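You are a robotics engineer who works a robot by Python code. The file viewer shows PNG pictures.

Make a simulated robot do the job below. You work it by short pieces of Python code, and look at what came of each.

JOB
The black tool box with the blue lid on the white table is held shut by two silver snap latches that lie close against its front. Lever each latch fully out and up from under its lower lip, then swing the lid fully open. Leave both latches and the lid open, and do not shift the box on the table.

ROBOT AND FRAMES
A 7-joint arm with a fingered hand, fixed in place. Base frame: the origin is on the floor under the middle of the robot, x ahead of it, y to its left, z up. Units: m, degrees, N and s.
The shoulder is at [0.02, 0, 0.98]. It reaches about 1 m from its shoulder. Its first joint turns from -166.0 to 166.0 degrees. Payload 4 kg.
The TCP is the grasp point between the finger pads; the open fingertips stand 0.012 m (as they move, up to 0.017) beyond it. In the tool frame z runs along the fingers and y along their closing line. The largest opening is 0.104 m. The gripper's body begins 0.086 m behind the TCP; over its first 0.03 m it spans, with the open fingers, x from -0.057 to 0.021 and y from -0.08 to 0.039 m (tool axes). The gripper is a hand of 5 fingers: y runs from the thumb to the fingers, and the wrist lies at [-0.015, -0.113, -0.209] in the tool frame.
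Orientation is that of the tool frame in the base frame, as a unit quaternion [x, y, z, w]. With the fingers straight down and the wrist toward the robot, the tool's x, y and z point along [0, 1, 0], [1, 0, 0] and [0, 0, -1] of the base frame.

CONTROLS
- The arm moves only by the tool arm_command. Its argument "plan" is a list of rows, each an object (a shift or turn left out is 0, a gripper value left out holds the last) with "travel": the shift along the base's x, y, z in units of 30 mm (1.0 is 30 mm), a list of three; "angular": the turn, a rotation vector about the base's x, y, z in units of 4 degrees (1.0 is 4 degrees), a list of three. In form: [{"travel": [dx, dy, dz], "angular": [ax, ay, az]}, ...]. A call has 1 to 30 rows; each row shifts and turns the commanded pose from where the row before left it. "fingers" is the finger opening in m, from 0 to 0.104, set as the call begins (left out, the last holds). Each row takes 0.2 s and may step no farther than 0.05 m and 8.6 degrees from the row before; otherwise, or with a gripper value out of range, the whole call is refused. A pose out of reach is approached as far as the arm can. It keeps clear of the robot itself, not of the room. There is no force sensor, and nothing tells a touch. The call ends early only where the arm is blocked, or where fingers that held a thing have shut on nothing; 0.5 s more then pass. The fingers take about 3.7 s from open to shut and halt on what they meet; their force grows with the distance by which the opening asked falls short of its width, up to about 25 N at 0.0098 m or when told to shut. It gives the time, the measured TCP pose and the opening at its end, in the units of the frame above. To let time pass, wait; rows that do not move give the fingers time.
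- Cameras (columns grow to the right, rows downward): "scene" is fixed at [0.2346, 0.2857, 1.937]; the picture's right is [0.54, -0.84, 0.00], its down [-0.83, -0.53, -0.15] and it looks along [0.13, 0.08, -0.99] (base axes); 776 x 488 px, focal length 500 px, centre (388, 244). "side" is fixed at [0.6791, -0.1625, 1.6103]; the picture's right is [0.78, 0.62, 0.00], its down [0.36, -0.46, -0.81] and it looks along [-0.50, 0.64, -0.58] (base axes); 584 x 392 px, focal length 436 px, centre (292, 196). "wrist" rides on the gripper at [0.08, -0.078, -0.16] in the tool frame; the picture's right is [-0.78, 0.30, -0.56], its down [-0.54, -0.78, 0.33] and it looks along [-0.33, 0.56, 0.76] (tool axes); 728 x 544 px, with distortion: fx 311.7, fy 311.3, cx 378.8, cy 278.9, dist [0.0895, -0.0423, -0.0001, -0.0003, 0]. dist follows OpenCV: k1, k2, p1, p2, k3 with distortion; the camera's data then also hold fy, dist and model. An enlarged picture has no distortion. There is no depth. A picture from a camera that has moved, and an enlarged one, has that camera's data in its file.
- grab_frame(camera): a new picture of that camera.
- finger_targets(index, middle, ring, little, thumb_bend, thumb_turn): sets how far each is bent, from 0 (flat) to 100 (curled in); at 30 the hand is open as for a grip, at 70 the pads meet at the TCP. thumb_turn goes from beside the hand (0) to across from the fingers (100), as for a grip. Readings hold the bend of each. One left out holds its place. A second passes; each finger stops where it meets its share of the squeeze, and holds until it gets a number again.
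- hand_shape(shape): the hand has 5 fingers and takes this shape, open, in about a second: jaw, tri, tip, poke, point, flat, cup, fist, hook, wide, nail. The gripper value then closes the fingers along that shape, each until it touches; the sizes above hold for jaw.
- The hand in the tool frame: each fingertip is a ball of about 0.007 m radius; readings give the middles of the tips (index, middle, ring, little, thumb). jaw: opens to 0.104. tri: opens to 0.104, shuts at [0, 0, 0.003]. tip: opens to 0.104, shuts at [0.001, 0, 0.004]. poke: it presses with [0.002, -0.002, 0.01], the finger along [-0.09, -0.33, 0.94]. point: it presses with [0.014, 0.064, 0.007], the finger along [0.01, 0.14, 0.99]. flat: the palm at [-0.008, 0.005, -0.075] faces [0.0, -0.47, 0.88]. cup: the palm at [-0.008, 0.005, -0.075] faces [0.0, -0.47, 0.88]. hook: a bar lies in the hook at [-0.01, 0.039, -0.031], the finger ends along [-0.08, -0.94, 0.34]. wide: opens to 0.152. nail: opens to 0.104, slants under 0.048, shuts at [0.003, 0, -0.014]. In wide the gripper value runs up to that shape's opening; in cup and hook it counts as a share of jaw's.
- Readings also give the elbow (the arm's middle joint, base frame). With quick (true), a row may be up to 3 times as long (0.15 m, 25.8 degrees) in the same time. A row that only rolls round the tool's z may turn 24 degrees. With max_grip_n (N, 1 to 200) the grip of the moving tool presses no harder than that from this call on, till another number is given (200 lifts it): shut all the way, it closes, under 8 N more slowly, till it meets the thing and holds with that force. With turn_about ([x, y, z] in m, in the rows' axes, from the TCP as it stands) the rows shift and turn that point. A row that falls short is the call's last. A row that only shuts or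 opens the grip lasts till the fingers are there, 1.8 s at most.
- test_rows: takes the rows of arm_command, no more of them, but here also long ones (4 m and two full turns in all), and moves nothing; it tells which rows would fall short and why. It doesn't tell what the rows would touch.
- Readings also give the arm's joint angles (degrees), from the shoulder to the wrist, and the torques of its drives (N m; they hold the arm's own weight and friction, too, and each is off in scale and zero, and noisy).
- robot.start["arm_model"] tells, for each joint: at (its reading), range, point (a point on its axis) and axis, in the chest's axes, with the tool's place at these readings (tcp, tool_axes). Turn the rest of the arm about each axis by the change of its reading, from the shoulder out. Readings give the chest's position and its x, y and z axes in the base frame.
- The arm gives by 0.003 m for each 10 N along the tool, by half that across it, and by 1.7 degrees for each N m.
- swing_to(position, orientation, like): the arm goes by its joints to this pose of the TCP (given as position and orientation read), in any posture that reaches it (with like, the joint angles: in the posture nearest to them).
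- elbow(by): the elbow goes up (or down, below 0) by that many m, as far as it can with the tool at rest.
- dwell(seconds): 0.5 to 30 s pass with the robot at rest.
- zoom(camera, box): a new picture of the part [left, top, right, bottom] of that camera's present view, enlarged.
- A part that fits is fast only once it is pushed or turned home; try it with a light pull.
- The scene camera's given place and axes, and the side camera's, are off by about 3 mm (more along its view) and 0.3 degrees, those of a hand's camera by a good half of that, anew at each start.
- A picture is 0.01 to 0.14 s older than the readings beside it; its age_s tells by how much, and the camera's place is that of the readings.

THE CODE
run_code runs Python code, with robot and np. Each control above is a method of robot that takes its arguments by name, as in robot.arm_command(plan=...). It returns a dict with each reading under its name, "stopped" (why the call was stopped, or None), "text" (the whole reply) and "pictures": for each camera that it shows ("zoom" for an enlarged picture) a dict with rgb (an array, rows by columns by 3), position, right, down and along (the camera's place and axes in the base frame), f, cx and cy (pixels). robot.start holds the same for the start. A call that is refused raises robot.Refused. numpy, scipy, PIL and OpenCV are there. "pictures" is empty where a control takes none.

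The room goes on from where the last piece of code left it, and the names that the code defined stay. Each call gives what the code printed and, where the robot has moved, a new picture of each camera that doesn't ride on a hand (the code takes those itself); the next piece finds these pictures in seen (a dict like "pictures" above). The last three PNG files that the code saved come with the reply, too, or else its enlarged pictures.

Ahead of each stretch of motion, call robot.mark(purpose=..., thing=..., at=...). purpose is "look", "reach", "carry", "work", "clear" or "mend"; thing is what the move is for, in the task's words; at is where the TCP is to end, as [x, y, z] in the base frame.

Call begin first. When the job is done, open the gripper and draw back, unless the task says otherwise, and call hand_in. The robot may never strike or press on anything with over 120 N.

Request:
begin()

```text
The code runs in /workdir/runs/start0.
t: 0.0
position: [0.3205, 0.152, 1.348]
orientation: [0.707, 0.707, 0.001, 0.001]
grip_width: 0.1038
shape: jaw
bend: [30.0, 30.0, 30.0, 30.0, 30.0, 97.0]
fingertips: [[0.0054, 0.0584, 0.0028], [-0.0107, 0.0586, 0.0036], [-0.027, 0.0589, 0.0007], [-0.0428, 0.0562, -0.0185], [-0.0001, -0.0589, 0.0019]]
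joint angles: [28.9, -20.1, 35.8, 70.3, 6.2, 89.2, 11.0]
joint torques: [-0.12, 1.41, -1.24, -7.67, -0.24, -1.05, -0.05]
elbow: [-0.0955, 0.0654, 1.3364]
chest position: [0.0002, 0.0005, 0.9801]
chest axes: [[1.0, 0.0, 0.0], [0.0, 1.0, 0.0], [0.0, 0.0, 1.0]]
at 0 s; pictures: scene, side
```

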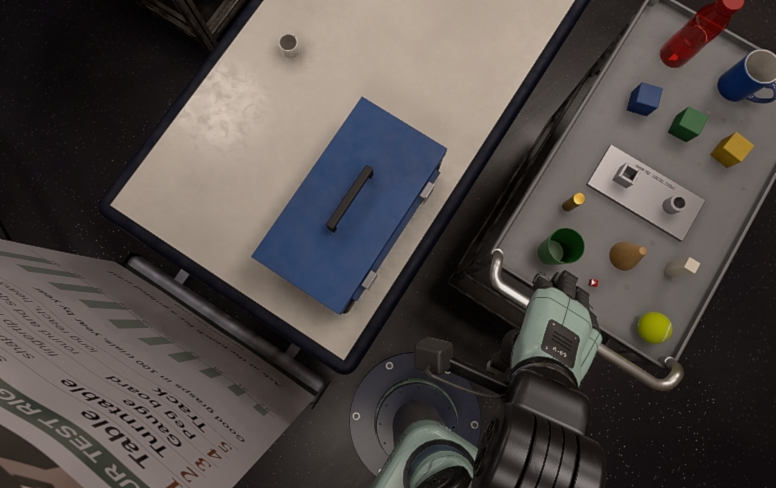

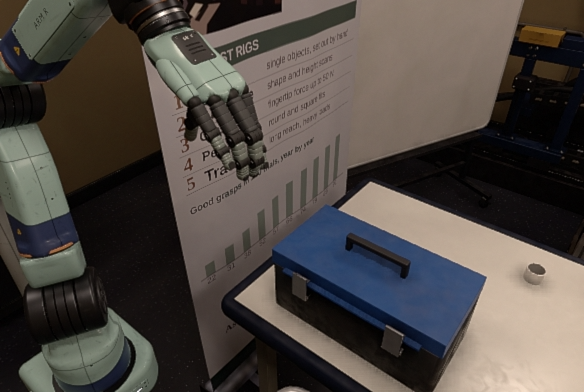

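```python
print(robot.start.keys())
print(robot.start['arm_model'])
from PIL import Image
def save(p,n): Image.fromarray(np.asarray(p['rgb']).astype('uint8')).save(n)
for k,p in robot.start['pictures'].items(): print(k,{a:b for a,b in p.items() if a!='rgb'})
z1=robot.zoom(camera='side',box=[260,245,350,320]);print(z1['text'])
z2=robot.zoom(camera='side',box=[350,300,440,375])
z3=robot.zoom(camera='scene',box=[320,150,470,320])
for i,z in enumerate([z1,z2,z3]):
    p=z['pictures']['zoom'];save(p,f'z{i}.png');print({a:b for a,b in p.items() if a!='rgb'},p['rgb'].shape)
```

```text
dict_keys(['stopped', 'text', 't', 'position', 'orientation', 'grip_width', 'shape', 'bend', 'fingertips', 'joint angles', 'joint torques', 'elbow', 'chest position', 'chest axes', 'pictures', 'arm_model'])
{'at': [28.92, -20.14, 35.78, 70.33, 6.17, 89.17, 11.0], 'range': [[-164.0, 164.0], [-84.0, 118.0], [-147.0, 147.0], [2.0, 152.0], [-164.0, 164.0], [-115.0, 115.0], [-172.0, 172.0]], 'point': [[0.02, 0.0, -0.19], [0.02, 0.0, 0.0], [-0.0144, 0.019, 0.107], [-0.0945, 0.0633, 0.3568], [0.0019, 0.0865, 0.4272], [0.2067, 0.1359, 0.5768], [0.2488, 0.1359, 0.5209]], 'axis': [[0.0, 0.0, -1.0], [0.4836, 0.8753, 0.0], [-0.3013, 0.1665, 0.9389], [-0.0881, 0.9756, -0.2013], [0.7926, 0.1911, 0.579], [-0.1525, 0.9816, -0.1152], [0.6018, -0.0003, -0.7987]], 'slides': [False, False, False, False, False, False, False], 'tcp': [0.3201, 0.1508, 0.3676], 'tool_axes': [[0.0, 1.0, -0.0003], [1.0, 0.0, -0.0001], [-0.0001, -0.0003, -1.0]]}
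scene {'position': array([0.2346, 0.2857, 1.937 ]), 'right': array([ 0.5382, -0.8428,  0.    ]), 'down': array([-0.8332, -0.532 , -0.151 ]), 'along': array([ 0.1273,  0.0813, -0.9885]), 'f': 499.8, 'cx': 388.0, 'cy': 244.0, 'age_s': 0.093}
wrist {'position': array([0.2434, 0.2309, 1.5069]), 'right': array([ 0.2973, -0.7764,  0.5557]), 'down': array([-0.7769, -0.5351, -0.3319]), 'along': array([ 0.555 , -0.333 , -0.7623]), 'f': 311.7, 'cx': 378.8, 'cy': 278.9, 'fy': 311.3, 'dist': array([ 0.0895, -0.0423, -0.0001, -0.0003,  0.    ]), 'model': 'radial', 'age_s': 0.037}
side {'position': array([ 0.6791, -0.1625,  1.6103]), 'right': array([0.7832, 0.6218, 0.    ]), 'down': array([ 0.3633, -0.4576, -0.8115]), 'along': array([-0.5046,  0.6356, -0.5843]), 'f': 435.5, 'cx': 292.0, 'cy': 196.0, 'age_s': 0.09}
5.23 times; it has an f, cx and cy of its own
{'position': array([ 0.6791, -0.1625,  1.6103]), 'right': array([0.7832, 0.6218, 0.    ]), 'down': array([ 0.3633, -0.4576, -0.8115]), 'along': array([-0.5046,  0.6356, -0.5843]), 'f': 2276.4, 'cx': 224.1, 'cy': -256.1, 'age_s': 0.09} (392, 584, 3)
{'position': array([ 0.6791, -0.1625,  1.6103]), 'right': array([0.7832, 0.6218, 0.    ]), 'down': array([ 0.3633, -0.4576, -0.8115]), 'along': array([-0.5046,  0.6356, -0.5843]), 'f': 2276.4, 'cx': -246.3, 'cy': -543.6, 'age_s': 0.09} (392, 584, 3)
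{'position': array([0.2346, 0.2857, 1.937 ]), 'right': array([ 0.5382, -0.8428,  0.    ]), 'down': array([-0.8332, -0.532 , -0.151 ]), 'along': array([ 0.1273,  0.0813, -0.9885]), 'f': 1434.7, 'cx': 367.9, 'cy': 269.8, 'age_s': 0.093} (488, 776, 3)
at 0 s; pictures: z0.png, z1.png, z2.png
```

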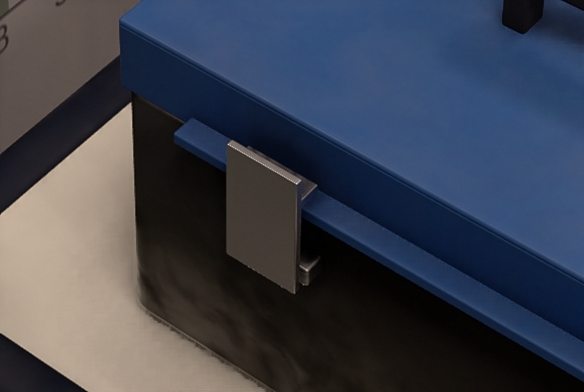

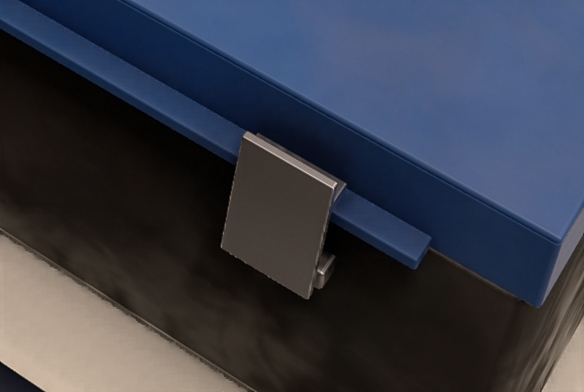

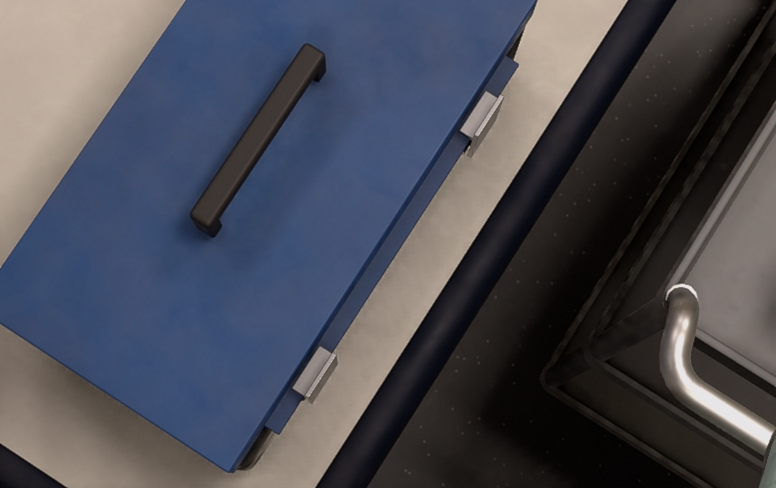

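```python
import cv2
Z={}
def zz(cam,box,name,scale=1):
    p=robot.zoom(camera=cam,box=box)['pictures']['zoom'];Z[name]=p
    im=np.asarray(p['rgb']).astype('uint8')
    if scale!=1: im=cv2.resize(im,None,fx=scale,fy=scale,interpolation=cv2.INTER_CUBIC)
    Image.fromarray(im).save(name+'.png');return p
Z['s1']=z1['pictures']['zoom'];Z['s2']=z2['pictures']['zoom'];Z['t0']=z3['pictures']['zoom']
zz('scene',[320,245,410,325],'t1');zz('scene',[380,135,470,215],'t2')
save(robot.start['pictures']['wrist'],'w.png')
```

```text
at 0 s; pictures: t1.png, t2.png, w.png
```

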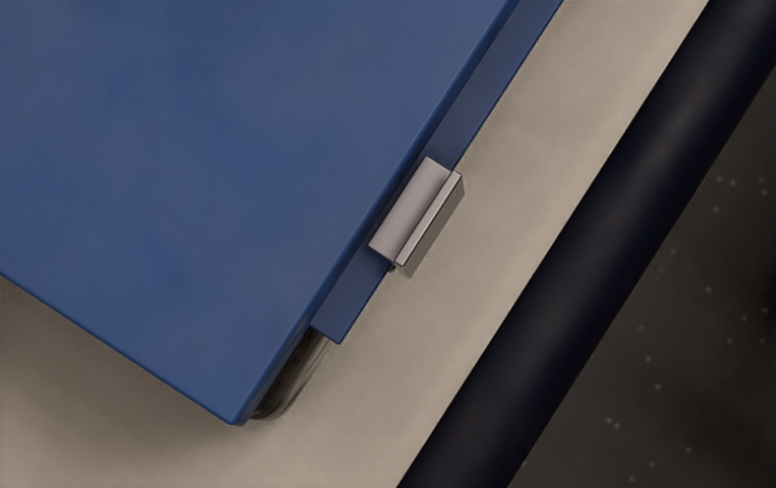

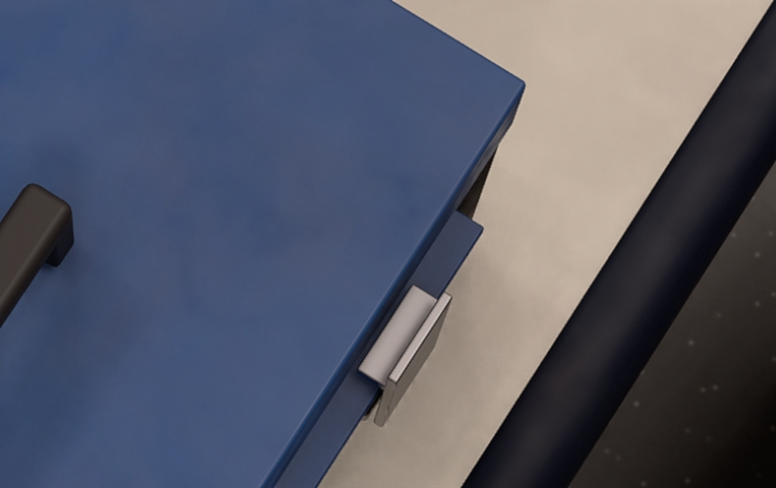

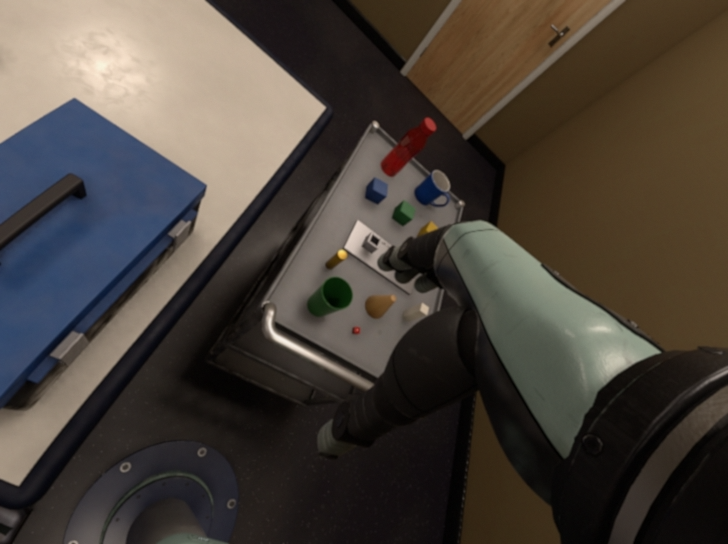

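```python
np.set_printoptions(precision=4,suppress=True,linewidth=150)
S=robot.start['pictures']
def ray(p,uv):
    if 'dist' in p and p.get('dist') is not None:
        K=np.array([[p['f'],0,p['cx']],[0,p['fy'],p['cy']],[0,0,1]])
        x,y=cv2.undistortPoints(np.array([[uv]],float),K,np.array(p['dist']))[0,0]
    else: x,y=(uv[0]-p['cx'])/p['f'],(uv[1]-p['cy'])/p['f']
    d=x*np.array(p['right'])+y*np.array(p['down'])+np.array(p['along'])
    return np.array(p['position']),d/np.linalg.norm(d)
def tri(*obs):
    A=np.zeros((3,3));b=np.zeros(3);R=[ray(p,uv) for p,uv in obs]
    for o,d in R:
        M=np.eye(3)-np.outer(d,d);A+=M;b+=M@o
    x=np.linalg.solve(A,b)
    return x,[round(float(np.linalg.norm(np.cross(x-o,d))),4) for o,d in R]
def proj(p,X):
    X=np.atleast_2d(X)-p['position'];c=np.stack([X@p['right'],X@p['down'],X@p['along']],1)
    if p.get('dist') is not None:
        K=np.array([[p['f'],0,p['cx']],[0,p['fy'],p['cy']],[0,0,1]])
        return cv2.projectPoints(c,np.zeros(3),np.zeros(3),K,np.array(p['dist']))[0][:,0]
    return np.stack([p['f']*c[:,0]/c[:,2]+p['cx'],p['f']*c[:,1]/c[:,2]+p['cy']],1)
def onplane(p,uv,n,c):
    o,d=ray(p,uv);n=np.array(n,float);return o+d*(c-o@n)/(d@n)
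for n,a in {
'L1 top left':((Z['s1'],(228,145)),(Z['t1'],(402,267))),
'L1 top right':((Z['s1'],(297,184)),(Z['t1'],(461,175))),
'L1 bot left':((Z['s1'],(227,254)),(Z['t1'],(409,279))),
'L1 bot right':((Z['s1'],(294,293)),(Z['t1'],(465,193))),
'L2 top left':((Z['s2'],(243,136)),(Z['t2'],(396,381))),
'L2 top right':((Z['s2'],(334,187)),(Z['t2'],(451,296))),
'L2 bot left':((Z['s2'],(221,247)),(Z['t2'],(382,427))),
'L2 bot right':((Z['s2'],(308,298)),(Z['t2'],(435,345))),
'ledge left':((Z['s1'],(175,133)),(Z['t1'],(339,343))),
'ledge right':((Z['s2'],(417,260)),(Z['t2'],(483,227))),
'lid FL':((Z['s1'],(120,21)),(Z['t1'],(230,424))),
'lid FR':((Z['s2'],(559,241)),(Z['t2'],(524,84))),
'lid BL':((S['side'],(327,205)),(S['scene'],(252,256))),
'lid BR':((S['side'],(487,278)),(S['scene'],(363,97))),
'table corner':((S['side'],(232,298)),(S['scene'],(344,360))),
'table corner2':((S['side'],(370,181)),(S['scene'],(109,205))),
'cup':((S['side'],(535,269)),(S['scene'],(288,42))),
}.items(): print(n,*tri(*a))
zz('side',[260,190,500,392],'sbox',1.5);zz('scene',[230,80,470,330],'tbox',1.3);zz('wrist',[0,160,240,420],'wbox')
```

```text
L1 top left [0.2667 0.3561 0.93  ] [0.0022, 0.0022]
L1 top right [0.3026 0.3559 0.9308] [0.0019, 0.0019]
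L1 bot left [0.2664 0.3561 0.8639] [0.002, 0.002]
L1 bot right [0.3024 0.3558 0.8653] [0.0021, 0.0021]
L2 top left [0.4904 0.3554 0.9315] [0.0022, 0.0022]
L2 top right [0.526  0.3555 0.9317] [0.0026, 0.0026]
L2 bot left [0.4902 0.3553 0.8655] [0.0025, 0.0025]
L2 bot right [0.5261 0.3552 0.8665] [0.0026, 0.0026]
ledge left [0.2344 0.3611 0.9126] [0.0019, 0.0019]
ledge right [0.5585 0.3604 0.9128] [0.0026, 0.0026]
lid FL [0.1937 0.3742 0.9439] [0.0018, 0.0018]
lid FR [0.5985 0.3725 0.9454] [0.0026, 0.0026]
lid BL [0.1969 0.585  0.9444] [0.0019, 0.0019]
lid BR [0.5999 0.5813 0.9458] [0.0028, 0.0028]
table corner [0.104  0.3216 0.7648] [0.001, 0.001]
table corner2 [0.1048 0.9992 0.7627] [0.0003, 0.0003]
cup [0.6714 0.8555 0.8006] [0.0002, 0.0002]
at 0 s; pictures: sbox.png, tbox.png, wbox.png
```

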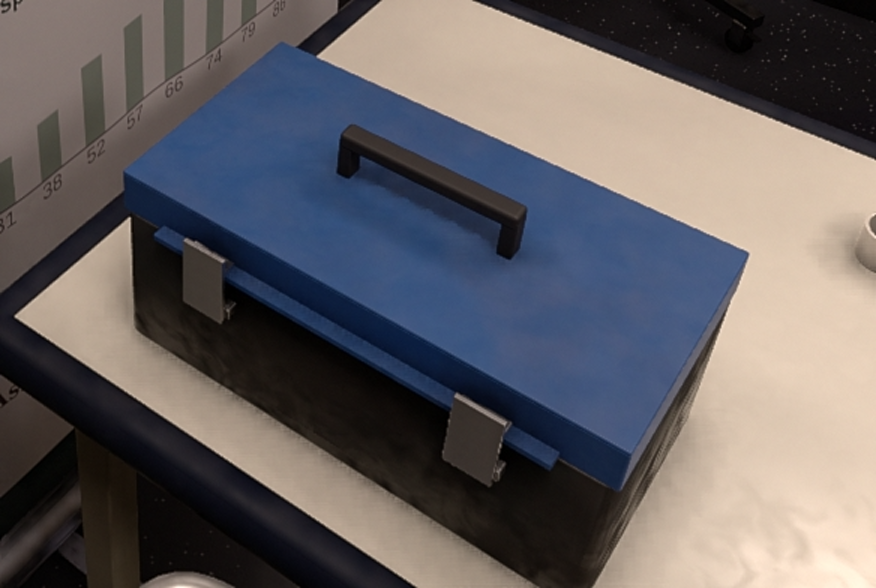

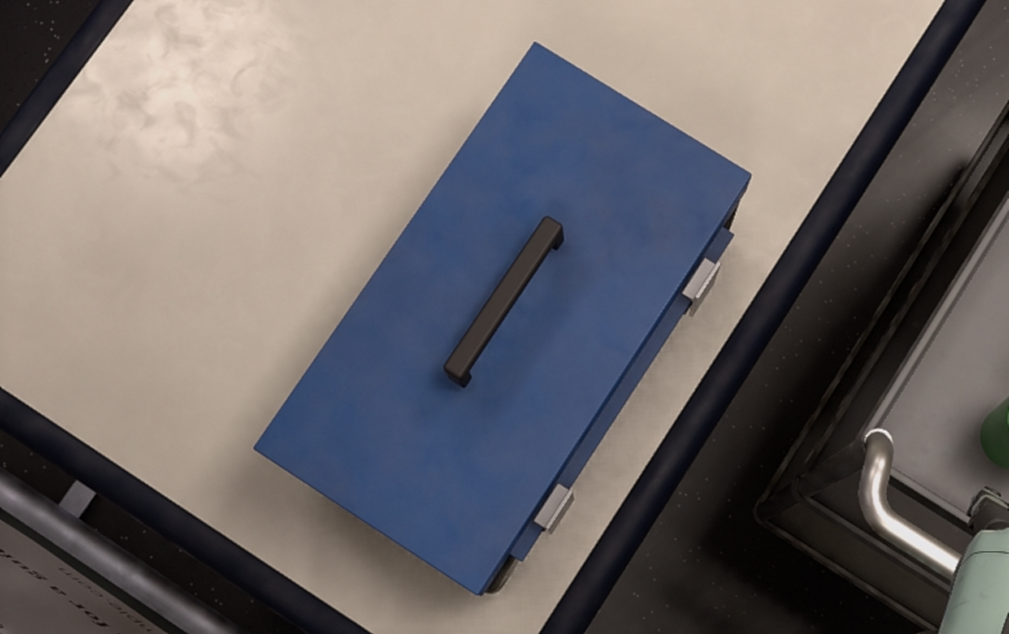

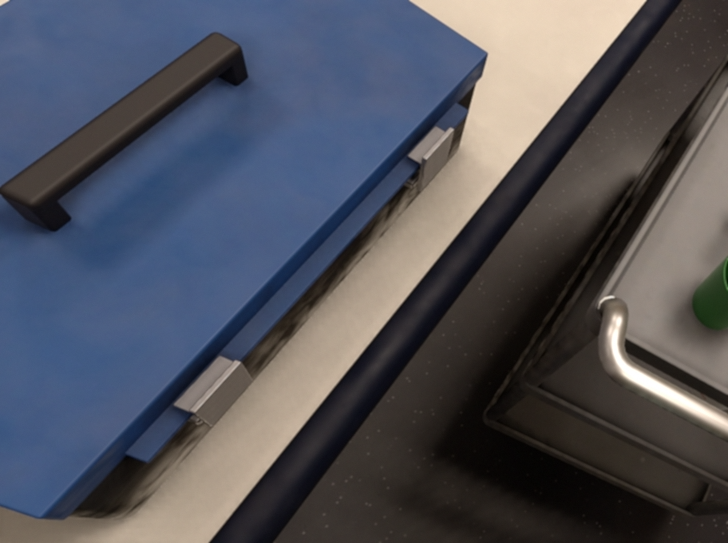

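```python
def crop(p,box,name,s=4,gamma=0.6):
    im=np.asarray(p['rgb']).astype('uint8')[box[1]:box[3],box[0]:box[2]]
    im=(255*(im/255.)**gamma).astype('uint8')
    im=cv2.resize(im,None,fx=s,fy=s,interpolation=cv2.INTER_CUBIC);Image.fromarray(im).save(name)
a=zz('side',[280,268,325,308],'s1b');b=zz('side',[370,320,415,360],'s2b');c=zz('wrist',[40,320,100,375],'w1b')
print(a['f'],b['f'],c['f'])
crop(a,[0,0,584,392],'s1b.png',2);crop(b,[0,0,584,392],'s2b.png',2);crop(c,[0,0,728,544],'w1b.png',1.5)
```

```text
4268.2 4268.2 3208.6
at 0 s; pictures: s1b.png, s2b.png, w1b.png
```

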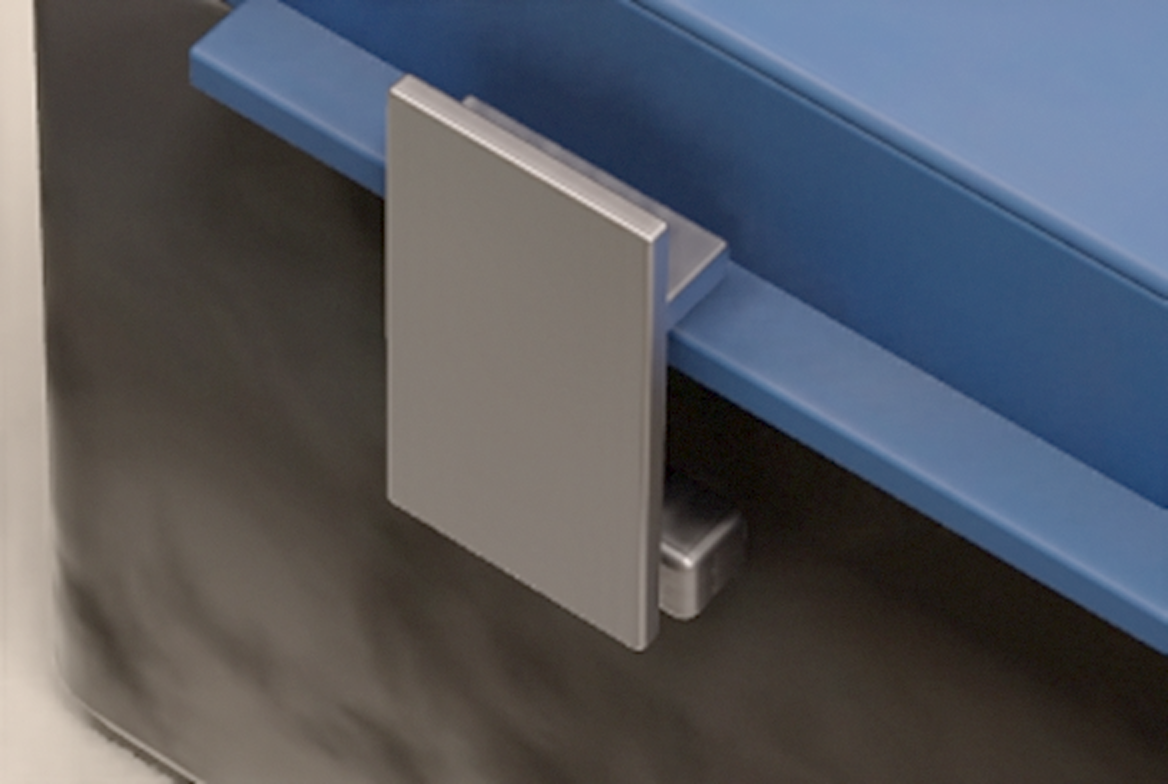

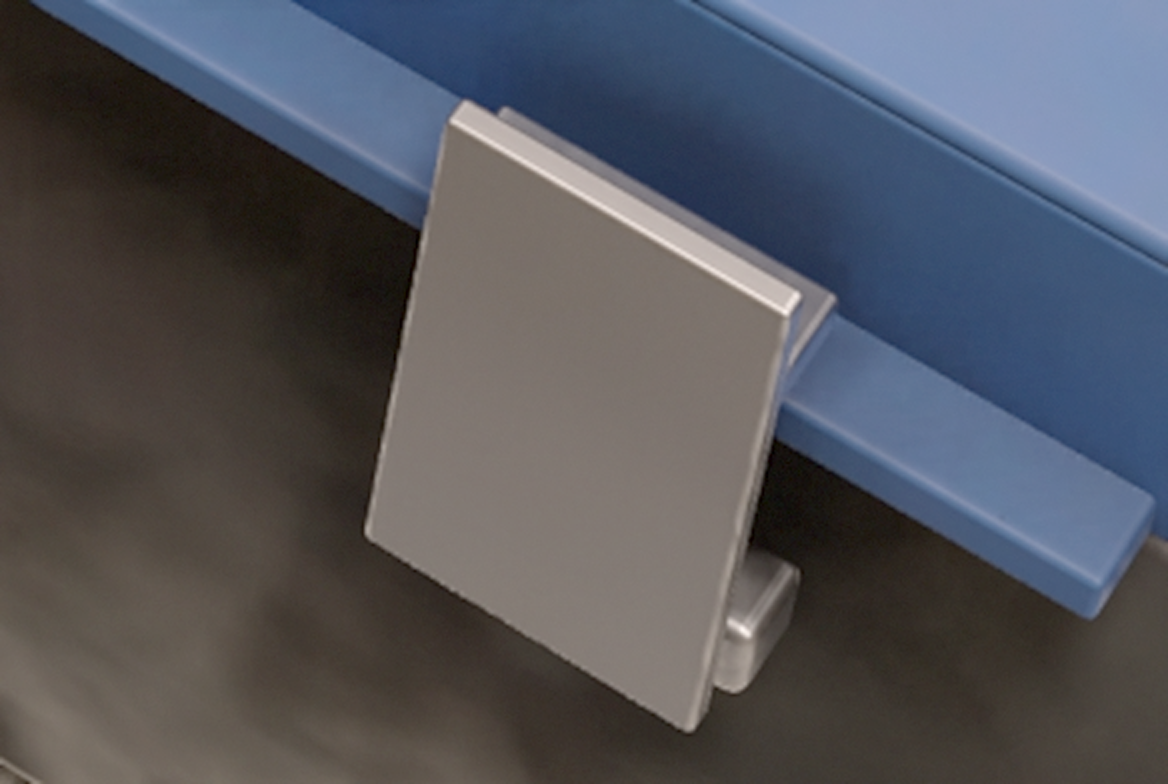

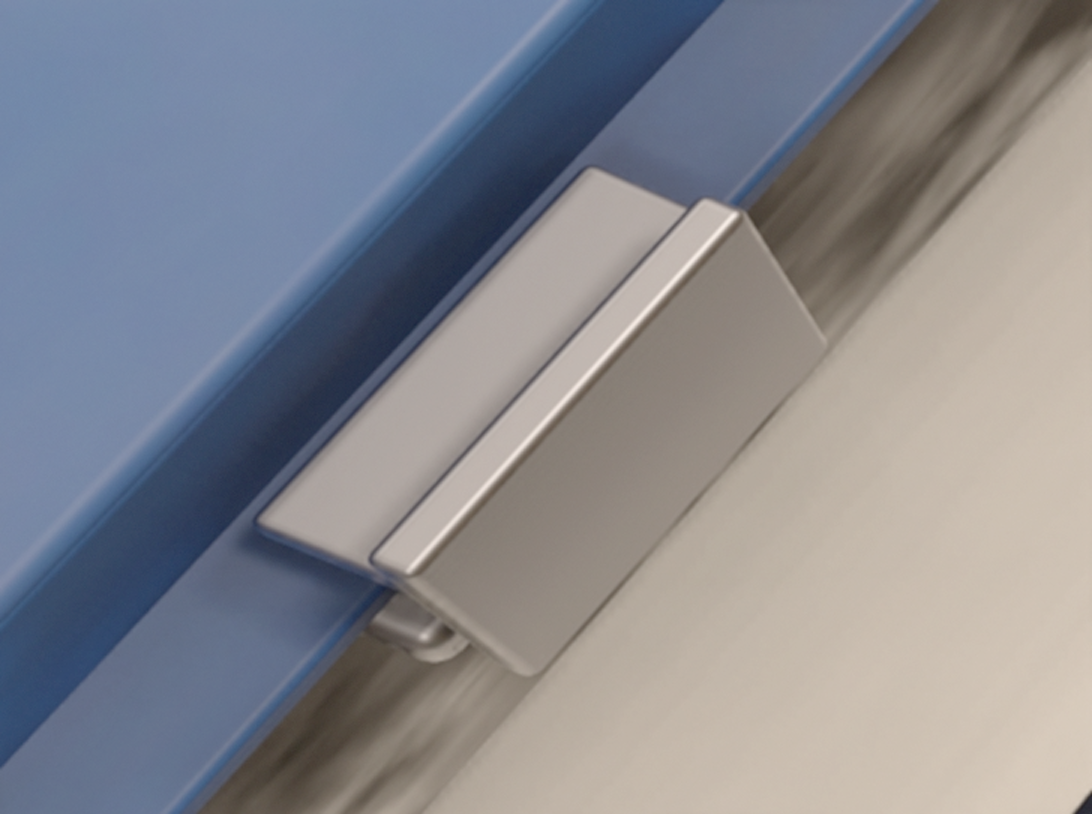

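```python
a=Z['s1b'];b=dict(Z['s2b']);b['position']=b['position']-np.array([0.2237,-0.0006,0.0013])
def st(u1,u2): return tri((a,((u1[0]+.5)/2-.5,(u1[1]+.5)/2-.5)),(b,((u2[0]+.5)/2-.5,(u2[1]+.5)/2-.5)))
for n,(u1,u2) in {
'plate top front left':((390,93),(450,122)),
'plate top front right':((651,242),(785,317)),
'plate top back right':((667,225),(801,296)),
'plate bot front left':((388,498),(365,535)),
'plate bot front right':((641,653),(692,734)),
'hook top back right':((727,245),(836,298)),
'hook top back left':((470,95),(506,105)),
'block top front right':((691,562),(746,632)),
'block top back right':((745,512),(800,570)),
'block bot front right':((692,620),(738,695)),
}.items(): print(n,*st(u1,u2))
h=lambda u:((u[0]+.5)/2-.5,(u[1]+.5)/2-.5)
for n,u in {'ledge top front':(1100,588),'ledge bot front':(1094,620),'ledge top back':(1155,497)}.items(): print(n,onplane(Z['s2b'],h(u),[1,0,0],0.560))
q=lambda u,s:((u[0]+.5)/s-.5,(u[1]+.5)/s-.5)
for u in [(150,343),(300,452),(450,560)]: print('body bottom',onplane(Z['sbox'],q(u,1.5),[0,0,1],0.765))
print('handle',tri((Z['sbox'],q((340,136),1.5)),(Z['tbox'],q((460,378),1.3))),tri((Z['sbox'],q((520,218),1.5)),(Z['tbox'],q((563,225),1.3))),tri((Z['sbox'],q((528,206),1.5)),(Z['tbox'],q((547,215),1.3))))
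w=Z['w1b']
print(tri((w,q((410,577),1.5)),(a,h((390,93))),(Z['t1'],(402,267))))
print(tri((w,q((742,210),1.5)),(a,h((651,242))),(Z['t1'],(461,175))))
print(tri((w,q((533,677),1.5)),(a,h((388,498))),(Z['t1'],(409,279))))
print(tri((w,q((828,343),1.5)),(a,h((641,653))),(Z['t1'],(465,193))))
print(tri((w,q((828,343),1.5)),(a,h((641,653)))))
# cart things
W=S['wrist']
for n,(u1,u2) in {'bottle top':((733,3),(430,124)),'green cup':((567,244),(338,293)),'ball red':((593,282),(356,330)),'cart handle':((497,253),(268,308)),'mug':((764,66),(441,181)),'yellow peg':((578,198),(342,255))}.items(): print(n,*tri((S['scene'],u1),(W,u2)))
```

```text
plate top front left [0.269  0.3561 0.9318] [0.0, 0.0]
plate top front right [0.3042 0.3567 0.931 ] [0.0001, 0.0001]
plate top back right [0.3044 0.3592 0.9317] [0.0001, 0.0001]
plate bot front left [0.2686 0.3562 0.8663] [0.0001, 0.0001]
plate bot front right [0.305  0.3558 0.8667] [0.0, 0.0]
hook top back right [0.3044 0.3706 0.9192] [0.0001, 0.0001]
hook top back left [0.2691 0.3703 0.9201] [0.0, 0.0]
block top front right [0.3054 0.3642 0.8743] [0.0001, 0.0001]
block top back right [0.3067 0.3726 0.8762] [0.0001, 0.0001]
block bot front right [0.3063 0.3633 0.8661] [0.0003, 0.0003]
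ledge top front [0.56   0.364  0.9099]
ledge bot front [0.56   0.3651 0.9036]
ledge top back [0.56   0.3754 0.9113]
body bottom [0.2192 0.3734 0.765 ]
body bottom [0.3779 0.3636 0.765 ]
body bottom [0.5124 0.3559 0.765 ]
handle (array([0.3251, 0.4712, 0.9854]), [0.0012, 0.0012]) (array([0.4694, 0.4707, 0.9892]), [0.0027, 0.0027]) (array([0.4689, 0.4851, 0.9894]), [0.0022, 0.0022])
(array([0.2698, 0.3534, 0.934 ]), [0.0045, 0.001, 0.0049])
(array([0.3057, 0.3533, 0.9349]), [0.0045, 0.0008, 0.005])
(array([0.2696, 0.3535, 0.869 ]), [0.0045, 0.001, 0.0049])
(array([0.3056, 0.3534, 0.8693]), [0.0045, 0.001, 0.005])
(array([0.3091, 0.3506, 0.8746]), [0.0003, 0.0003])
bottle top [1.0916 0.0571 1.0656] [0.0034, 0.0034]
green cup [0.5479 0.0694 0.969 ] [0.0004, 0.0004]
ball red [ 0.5318 -0.0299  0.8965] [0.0018, 0.0018]
cart handle [0.4737 0.1666 0.9055] [0.0024, 0.0024]
mug [ 1.1104 -0.0957  0.9498] [0.0022, 0.0022]
yellow peg [0.6518 0.0906 0.9416] [0.0009, 0.0009]
at 0 s; pictures: none, as the robot has not moved
```

```python
from scipy.spatial.transform import Rotation as Rot, Slerp
from scipy.optimize import least_squares
AM=robot.start['arm_model'];q0=np.array(AM['at']);RNG=np.array(AM['range']);CH=np.array([0,0,0.98])
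def fk(q):
    R=np.eye(3);t=np.zeros(3);pts=[]
    for i in range(7):
        p=np.array(AM['point'][i]);ax=np.array(AM['axis'][i]);ax=ax/np.linalg.norm(ax)
        pts.append(R@p+t+CH)
        Ri=Rot.from_rotvec(ax*np.radians(q[i]-q0[i])).as_matrix()
        t=t+R@(p-Ri@p);R=R@Ri
    return R@np.array(AM['tcp'])+t+CH,R@np.array(AM['tool_axes']).T,np.array(pts)
def ik(p,R,qi,w=2e-5):
    def f(q):
        a,b,_=fk(q);return np.r_[a-p,0.3*Rot.from_matrix(b@R.T).as_rotvec(),w*(q-qi)]
    s=least_squares(f,np.clip(qi,RNG[:,0]+.1,RNG[:,1]-.1),bounds=(RNG[:,0],RNG[:,1]));return s.x,np.linalg.norm(s.fun[:6])
print(fk(q0))
for u in [(130,262),(325,385)]: print('banner base',onplane(S['scene'],u,[0,0,1],0.05))
for u in [(497,250),(650,0),(672,362)]: print('cart',onplane(S['scene'],u,[0,0,1],0.905))
for u in [(355,368),(590,0)]: print('table edge',onplane(S['scene'],u,[0,0,1],0.755))
a=zz('side',[170,80,290,190],'h1');crop(a,[0,0,584,392],'h1.png',2)
a=zz('wrist',[350,210,470,310],'h2');crop(a,[0,0,728,544],'h2.png',1.3)
a=zz('wrist',[290,380,410,480],'h3');crop(a,[0,0,728,544],'h3.png',1.3)
```

```text
(array([0.3201, 0.1508, 1.3476]), array([[ 0.    ,  1.    , -0.0001],
       [ 1.    ,  0.    , -0.0003],
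       [-0.0003, -0.0001, -1.    ]]), array([[ 0.02  ,  0.    ,  0.79  ],
       [ 0.02  ,  0.    ,  0.98  ],
       [-0.0144,  0.019 ,  1.087 ],
       [-0.0945,  0.0633,  1.3368],
       [ 0.0019,  0.0865,  1.4072],
       [ 0.2067,  0.1359,  1.5568],
       [ 0.2488,  0.1359,  1.5009]]))
banner base [-0.1081  1.2296  0.05  ]
banner base [-0.0868  0.3542  0.05  ]
cart [0.4792 0.1722 0.905 ]
cart [1.1554 0.172  0.905 ]
cart [ 0.4728 -0.2415  0.905 ]
table edge [0.1022 0.2914 0.755 ]
table edge [1.2057 0.2862 0.755 ]
at 0 s; pictures: h1.png, h2.png, h3.png
```

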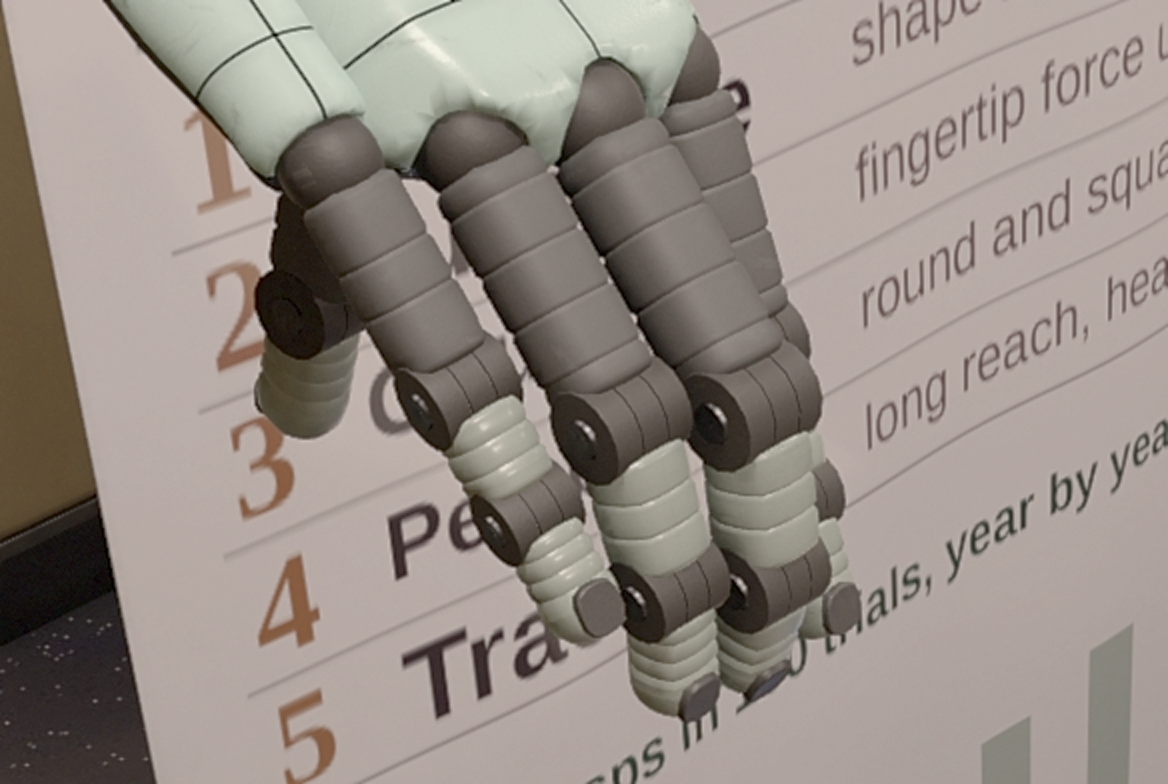

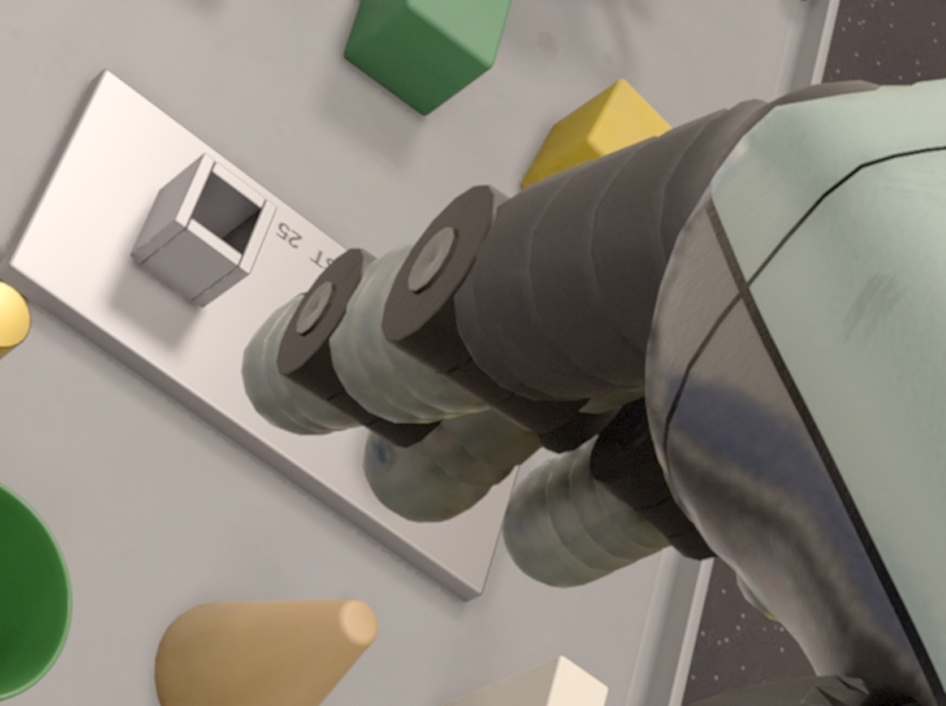

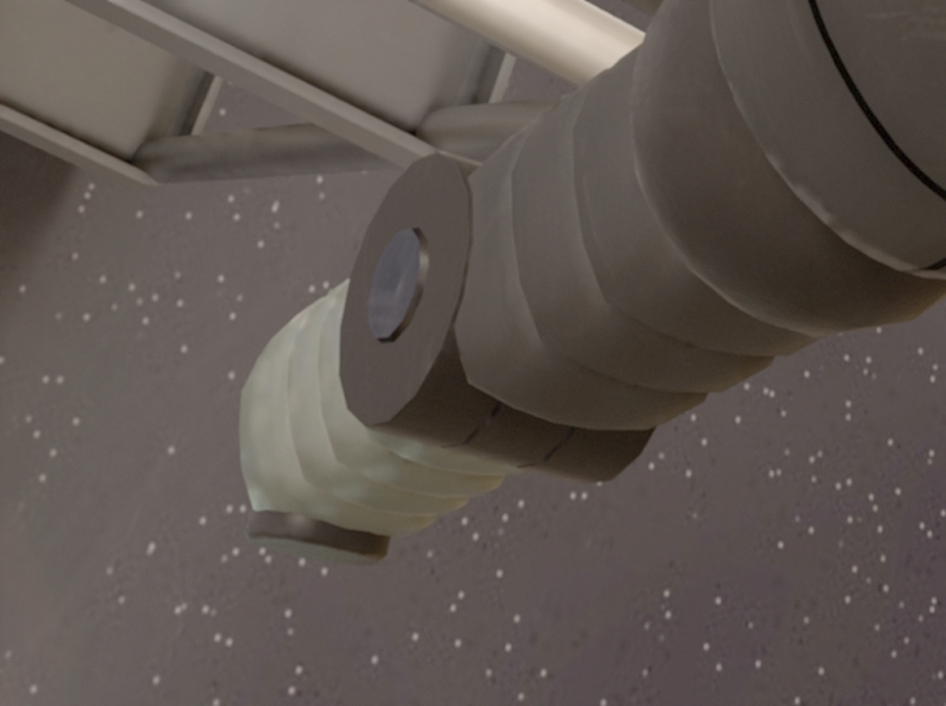

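```python
RB=np.array([[1,0,0],[0,0,-1],[0,1,0.]]).T
def ori(pitch,yaw=0,roll=0):
    # pitch: down positive; yaw: toward +x positive; roll about base y (thumb side up positive)
    return (Rot.from_euler('z',-yaw,degrees=True)*Rot.from_euler('y',-roll,degrees=True)*Rot.from_euler('x',-pitch,degrees=True)).as_matrix()@RB
cur=[np.array(robot.start['position']),Rot.from_quat(robot.start['orientation']).as_matrix()]
def rows_of(poses,start=None):
    p,R=start or cur;rows=[]
    for pn,Rn in poses:
        rows.append({'travel':((pn-p)/0.03).tolist(),'angular':(Rot.from_matrix(Rn@R.T).as_rotvec(degrees=True)/4).tolist()});p,R=pn,Rn
    return rows
def line(a,b,n,ease=True):
    sl=Slerp([0,1],Rot.from_matrix([a[1],b[1]]));out=[]
    for i in range(1,n+1):
        s=i/n
        if ease: s=0.5*s+0.5*(3*s*s-2*s**3)
        out.append((a[0]+(b[0]-a[0])*s,sl(min(s,1)).as_matrix()))
    return out
tip=np.array([-0.005,0.03,-0.011])
for pitch,yaw,roll in [(20,0,0),(20,10,0),(20,0,15)]:
    R=ori(pitch,yaw,roll)
    P=[np.array(t)-R@tip for t in [(0.287,0.30,0.86),(0.287,0.362,0.855),(0.287,0.30,0.95),(0.51,0.30,0.86),(0.51,0.362,0.855),(0.51,0.30,0.95)]]
    q=q0.copy();a=cur
    print(pitch,yaw,roll)
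    for p in P:
        for pp,RR in line(a,(p,R),12): q,e=ik(pp,RR,q)
        a=(p,R);print(q.round(0),round(e,4),'elbow',fk(q)[2][3].round(2),'wrist',fk(q)[2][5].round(3))
    print(robot.test_rows(plan=rows_of([(p,R) for p in P]))['text'])
```

```text
20 0 0
[ 85. -23. 109. 131.  75.  53.  64.] 0.0 elbow [0.01 0.15 1.33] wrist [0.277 0.163 1.063]
[ 83. -29. 115. 125.  80.  51.  70.] 0.0 elbow [-0.    0.18  1.31] wrist [0.277 0.225 1.058]
[ 55. -17.  78. 125.  58.  58.  82.] 0.0 elbow [-0.04  0.09  1.34] wrist [0.277 0.163 1.153]
[122. -48. 122.  95.  79.  75.  64.] 0.0 elbow [0.17 0.24 1.23] wrist [0.5   0.163 1.063]
[118. -51. 123.  90.  81.  72.  71.] 0.0 elbow [0.16 0.26 1.22] wrist [0.5   0.225 1.058]
[119. -41. 116.  90.  72.  80.  73.] 0.0 elbow [0.14 0.22 1.26] wrist [0.5   0.163 1.153]
every row is in reach
fingertips at the last pose, as now bent (base frame): [[0.521, 0.303, 0.918], [0.504, 0.303, 0.917], [0.487, 0.299, 0.918], [0.472, 0.282, 0.927], [0.515, 0.341, 1.029]]
20 10 0
[ 77. -22. 104. 134.  78.  46.  72.] 0.0 elbow [-0.01  0.14  1.33] wrist [0.253 0.167 1.063]
[ 76. -29. 111. 128.  83.  45.  78.] 0.0 elbow [-0.02  0.18  1.31] wrist [0.253 0.229 1.058]
[ 48. -23.  72. 128.  62.  56.  90.] 0.0 elbow [-0.08  0.11  1.33] wrist [0.253 0.167 1.153]
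[118. -47. 120.  99.  81.  69.  71.] 0.0 elbow [0.15 0.25 1.24] wrist [0.476 0.167 1.063]
[114. -50. 121.  94.  83.  66.  78.] 0.0 elbow [0.14 0.26 1.23] wrist [0.476 0.229 1.058]
[114. -40. 113.  95.  73.  74.  81.] 0.0 elbow [0.12 0.22 1.27] wrist [0.476 0.167 1.153]
every row is in reach
fingertips at the last pose, as now bent (base frame): [[0.521, 0.301, 0.918], [0.504, 0.304, 0.917], [0.487, 0.303, 0.918], [0.469, 0.289, 0.927], [0.522, 0.34, 1.029]]
20 0 15
[ 24.  12.  66. 138.  49.   8.  77.] 0.0 elbow [ 0.09 -0.03  1.35] wrist [0.225 0.163 1.053]
[-11.  15.  40. 132.  42.   4.  91.] 0.0 elbow [0.12 0.02 1.35] wrist [0.225 0.225 1.048]
[ -0. -10.  35. 132.  47.  33.  87.] 0.0 elbow [-0.05 -0.    1.35] wrist [0.225 0.163 1.143]
[ -1.  31.  25. 105.  33.  25.  78.] 0.0 elbow [0.21 0.   1.31] wrist [0.448 0.163 1.053]
[-11.  34.  21. 100.  30.  23.  87.] 0.0 elbow [0.23 0.04 1.3 ] wrist [0.448 0.225 1.048]
[ -4.  21.  20. 100.  30.  38.  87.] 0.0 elbow [0.16 0.01 1.33] wrist [0.448 0.163 1.143]
every row is in reach
fingertips at the last pose, as now bent (base frame): [[0.528, 0.303, 0.922], [0.512, 0.303, 0.917], [0.495, 0.299, 0.914], [0.479, 0.282, 0.918], [0.494, 0.341, 1.027]]
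at 0 s; pictures: scene, side
```

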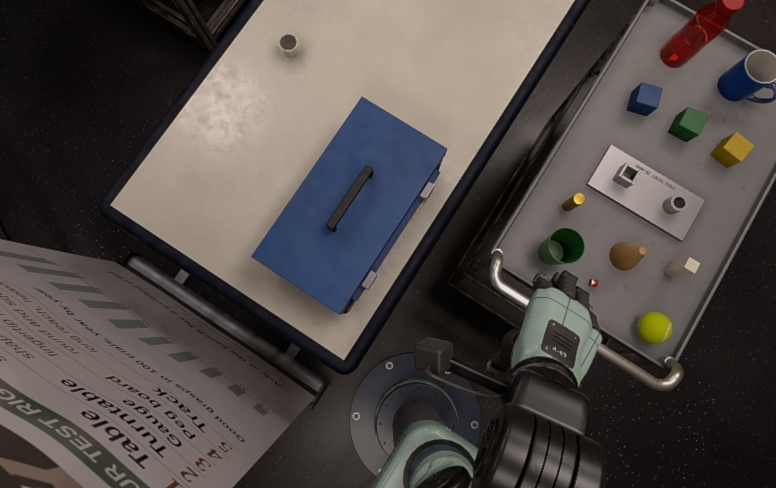

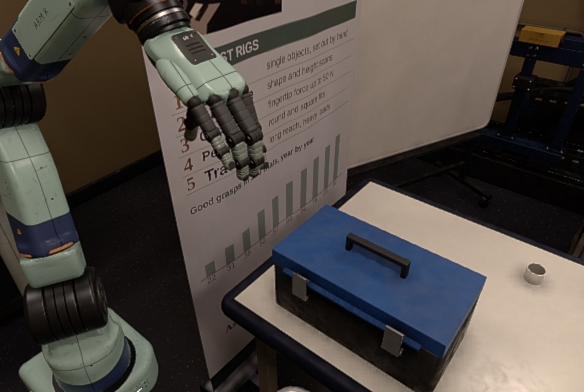

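```python
robot.mark(purpose='reach',thing='near silver snap latch, its lower lip',at=[0.287,0.335,0.876])
r=robot.hand_shape(shape='hook');print(r['text'])
a=zz('side',[150,30,300,190],'h1');crop(a,[0,0,584,392],'h1.png',2)
w=robot.grab_frame(camera='wrist')['pictures']['wrist'];crop(w,[0,0,728,544],'w.png',1.3)
```

```text
t: 1.6
position: [0.3205, 0.152, 1.348]
orientation: [0.707, 0.707, 0.001, 0.001]
grip_width: 0.04
shape: hook
bend: [58.0, 50.0, 54.0, 62.0, 74.0, 16.0]
fingertips: [[0.0079, 0.034, -0.0163], [-0.0103, 0.0387, -0.0087], [-0.0284, 0.0342, -0.0128], [-0.0468, 0.0254, -0.0278], [0.0494, 0.0498, -0.0425]]
joint angles: [28.9, -20.1, 35.8, 70.3, 6.2, 89.2, 11.0]
joint torques: [-0.03, 1.2, -1.31, -7.7, -0.23, -1.06, -0.07]
elbow: [-0.0955, 0.0654, 1.3364]
chest position: [0.0002, 0.0005, 0.9801]
chest axes: [[1.0, 0.0, 0.0], [0.0, 1.0, 0.0], [0.0, 0.0, 1.0]]
at 2 s; pictures: scene, side, h1.png, w.png
```

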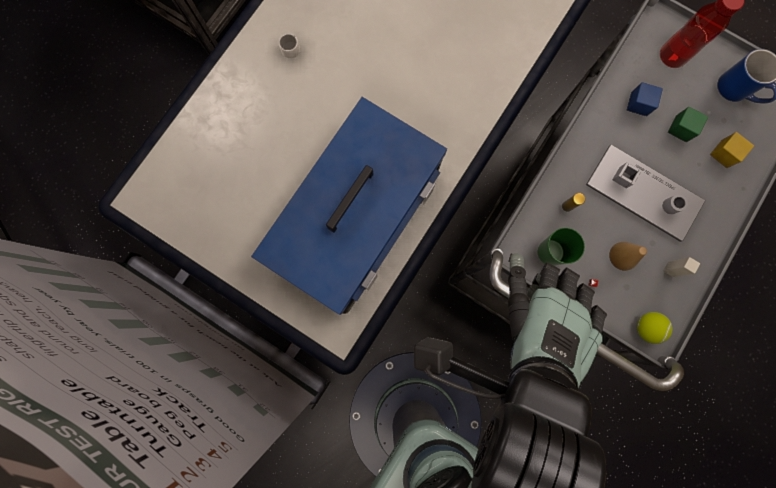

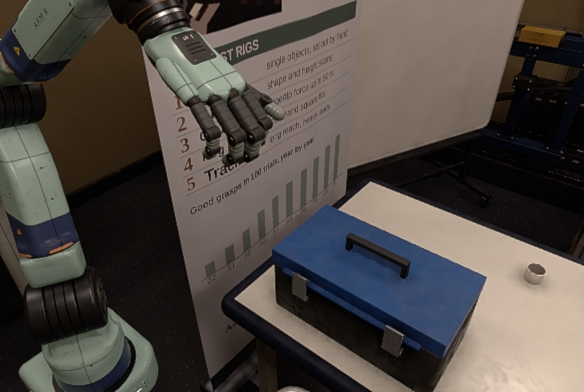

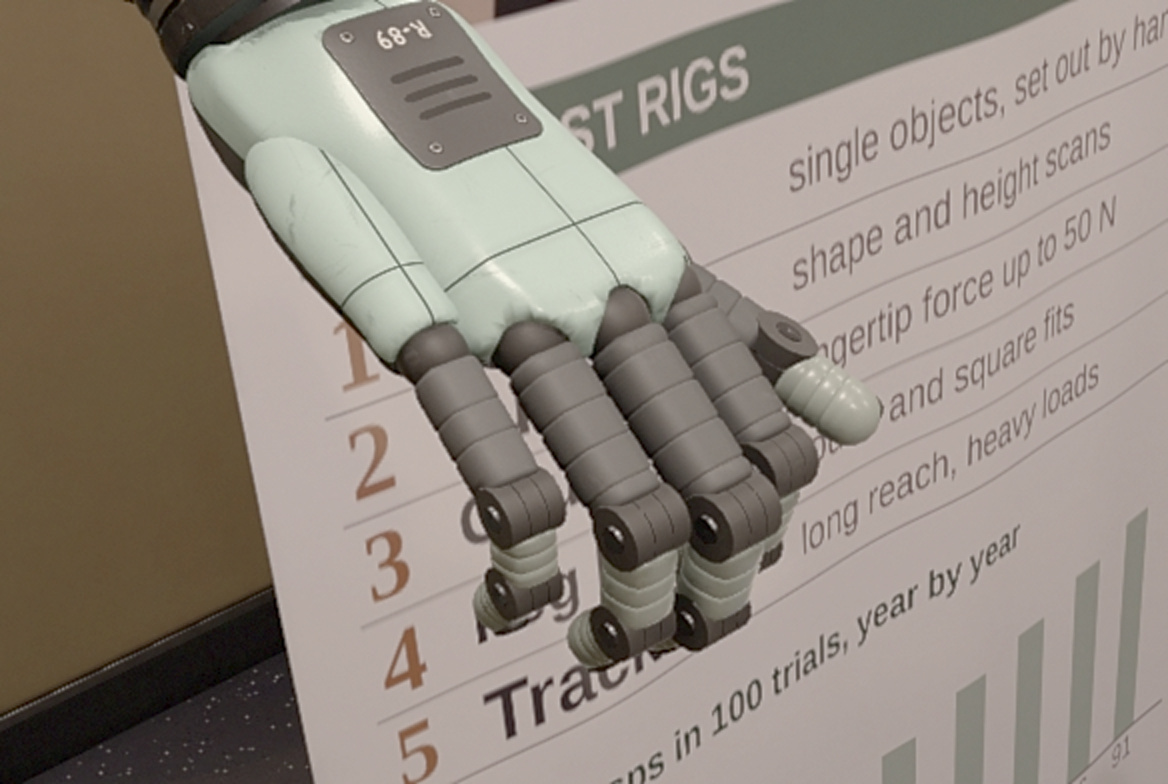

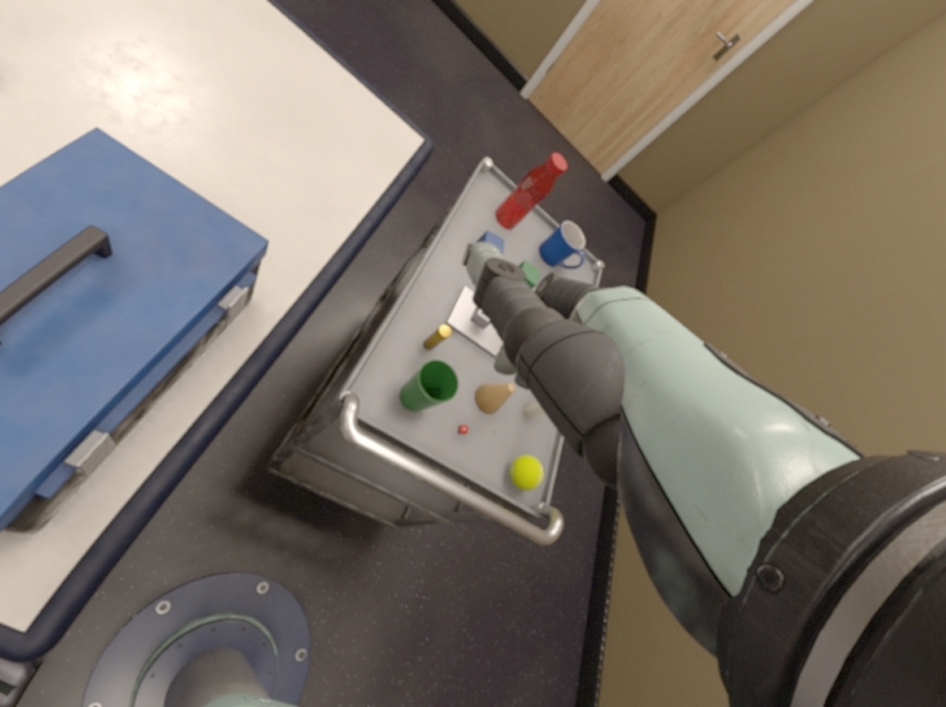

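```python
FT=np.array(r['fingertips']);tip=(FT[1]+FT[2])/2
LOG=[]
def tips(r):
    return np.array(r['position'])+np.array(r['fingertips'])@Rot.from_quat(r['orientation']).as_matrix().T
def go(poses,**kw):
    global cur,last
    r=robot.arm_command(plan=rows_of(poses),**kw);last=r;LOG.append(r)
    cur=[poses[-1][0].copy(),poses[-1][1].copy()]
    Rm=Rot.from_quat(r['orientation']).as_matrix()
    print('stopped',r['stopped'],'t',r['t'],'err',np.array(r['position'])-cur[0],Rot.from_matrix(Rm@cur[1].T).as_rotvec(degrees=True).round(2))
    print('q',r['joint angles'],'tau',r['joint torques'],'bend',r['bend'],'elbow',r['elbow']);print(tips(r))
    if r['stopped']: print(r['text'])
    return r
def at(t,R): return (np.array(t,float)-R@tip,R)
def wrist(name,s=1.3):
    w=robot.grab_frame(camera='wrist')['pictures']['wrist'];Z[name]=w;crop(w,[0,0,728,544],name+'.png',s,0.7);return w
def look(cam,X,half,name,s=1.3,g=0.65):
    p=robot.grab_frame(camera=cam)['pictures'][cam];u,v=proj(p,np.array(X))[0];H,Wd=p['rgb'].shape[:2];hv=half*H/Wd
    a=zz(cam,[max(0,int(u-half)),max(0,int(v-hv)),min(Wd,int(u+half)),min(H,int(v+hv))],name);crop(a,[0,0,Wd,H],name+'.png',s,g);return a
R1=ori(18,5,0)
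goal=at((0.287,0.318,0.855),R1)
P=line(cur,goal,22)
print(robot.test_rows(plan=rows_of(P))['text'])
robot.mark(purpose='reach',thing='near silver snap latch, its lower lip',at=goal[0].tolist())
r=go(P)
wrist('wa');look('wrist',(0.287,0.355,0.885),90,'wa1');look('side',(0.287,0.345,0.875),50,'sa1',1.6)
```

```text
every row is in reach
fingertips at the last pose, as now bent (base frame): [[0.313, 0.31, 0.858], [0.296, 0.317, 0.852], [0.277, 0.316, 0.858], [0.257, 0.306, 0.871], [0.351, 0.276, 0.852]]
stopped None t 6.6 err [-0.0015 -0.0007 -0.0006] [ 0.08 -0.22  0.03]
q [23.7, 22.5, 65.0, 130.1, 19.9, 17.1, 112.1] tau [-0.44, -9.88, 2.39, -5.69, 0.16, -0.43, -0.02] bend [60.0, 52.0, 58.0, 67.0, 77.0, 14.0] elbow [0.1545, -0.0585, 1.3336]
[[0.3123 0.3099 0.8595]
 [0.2945 0.317  0.8532]
 [0.277  0.3145 0.8608]
 [0.2563 0.3064 0.8743]
 [0.3505 0.2786 0.8535]]
at 7 s; pictures: scene, side, wa.png, wa1.png, sa1.png
```

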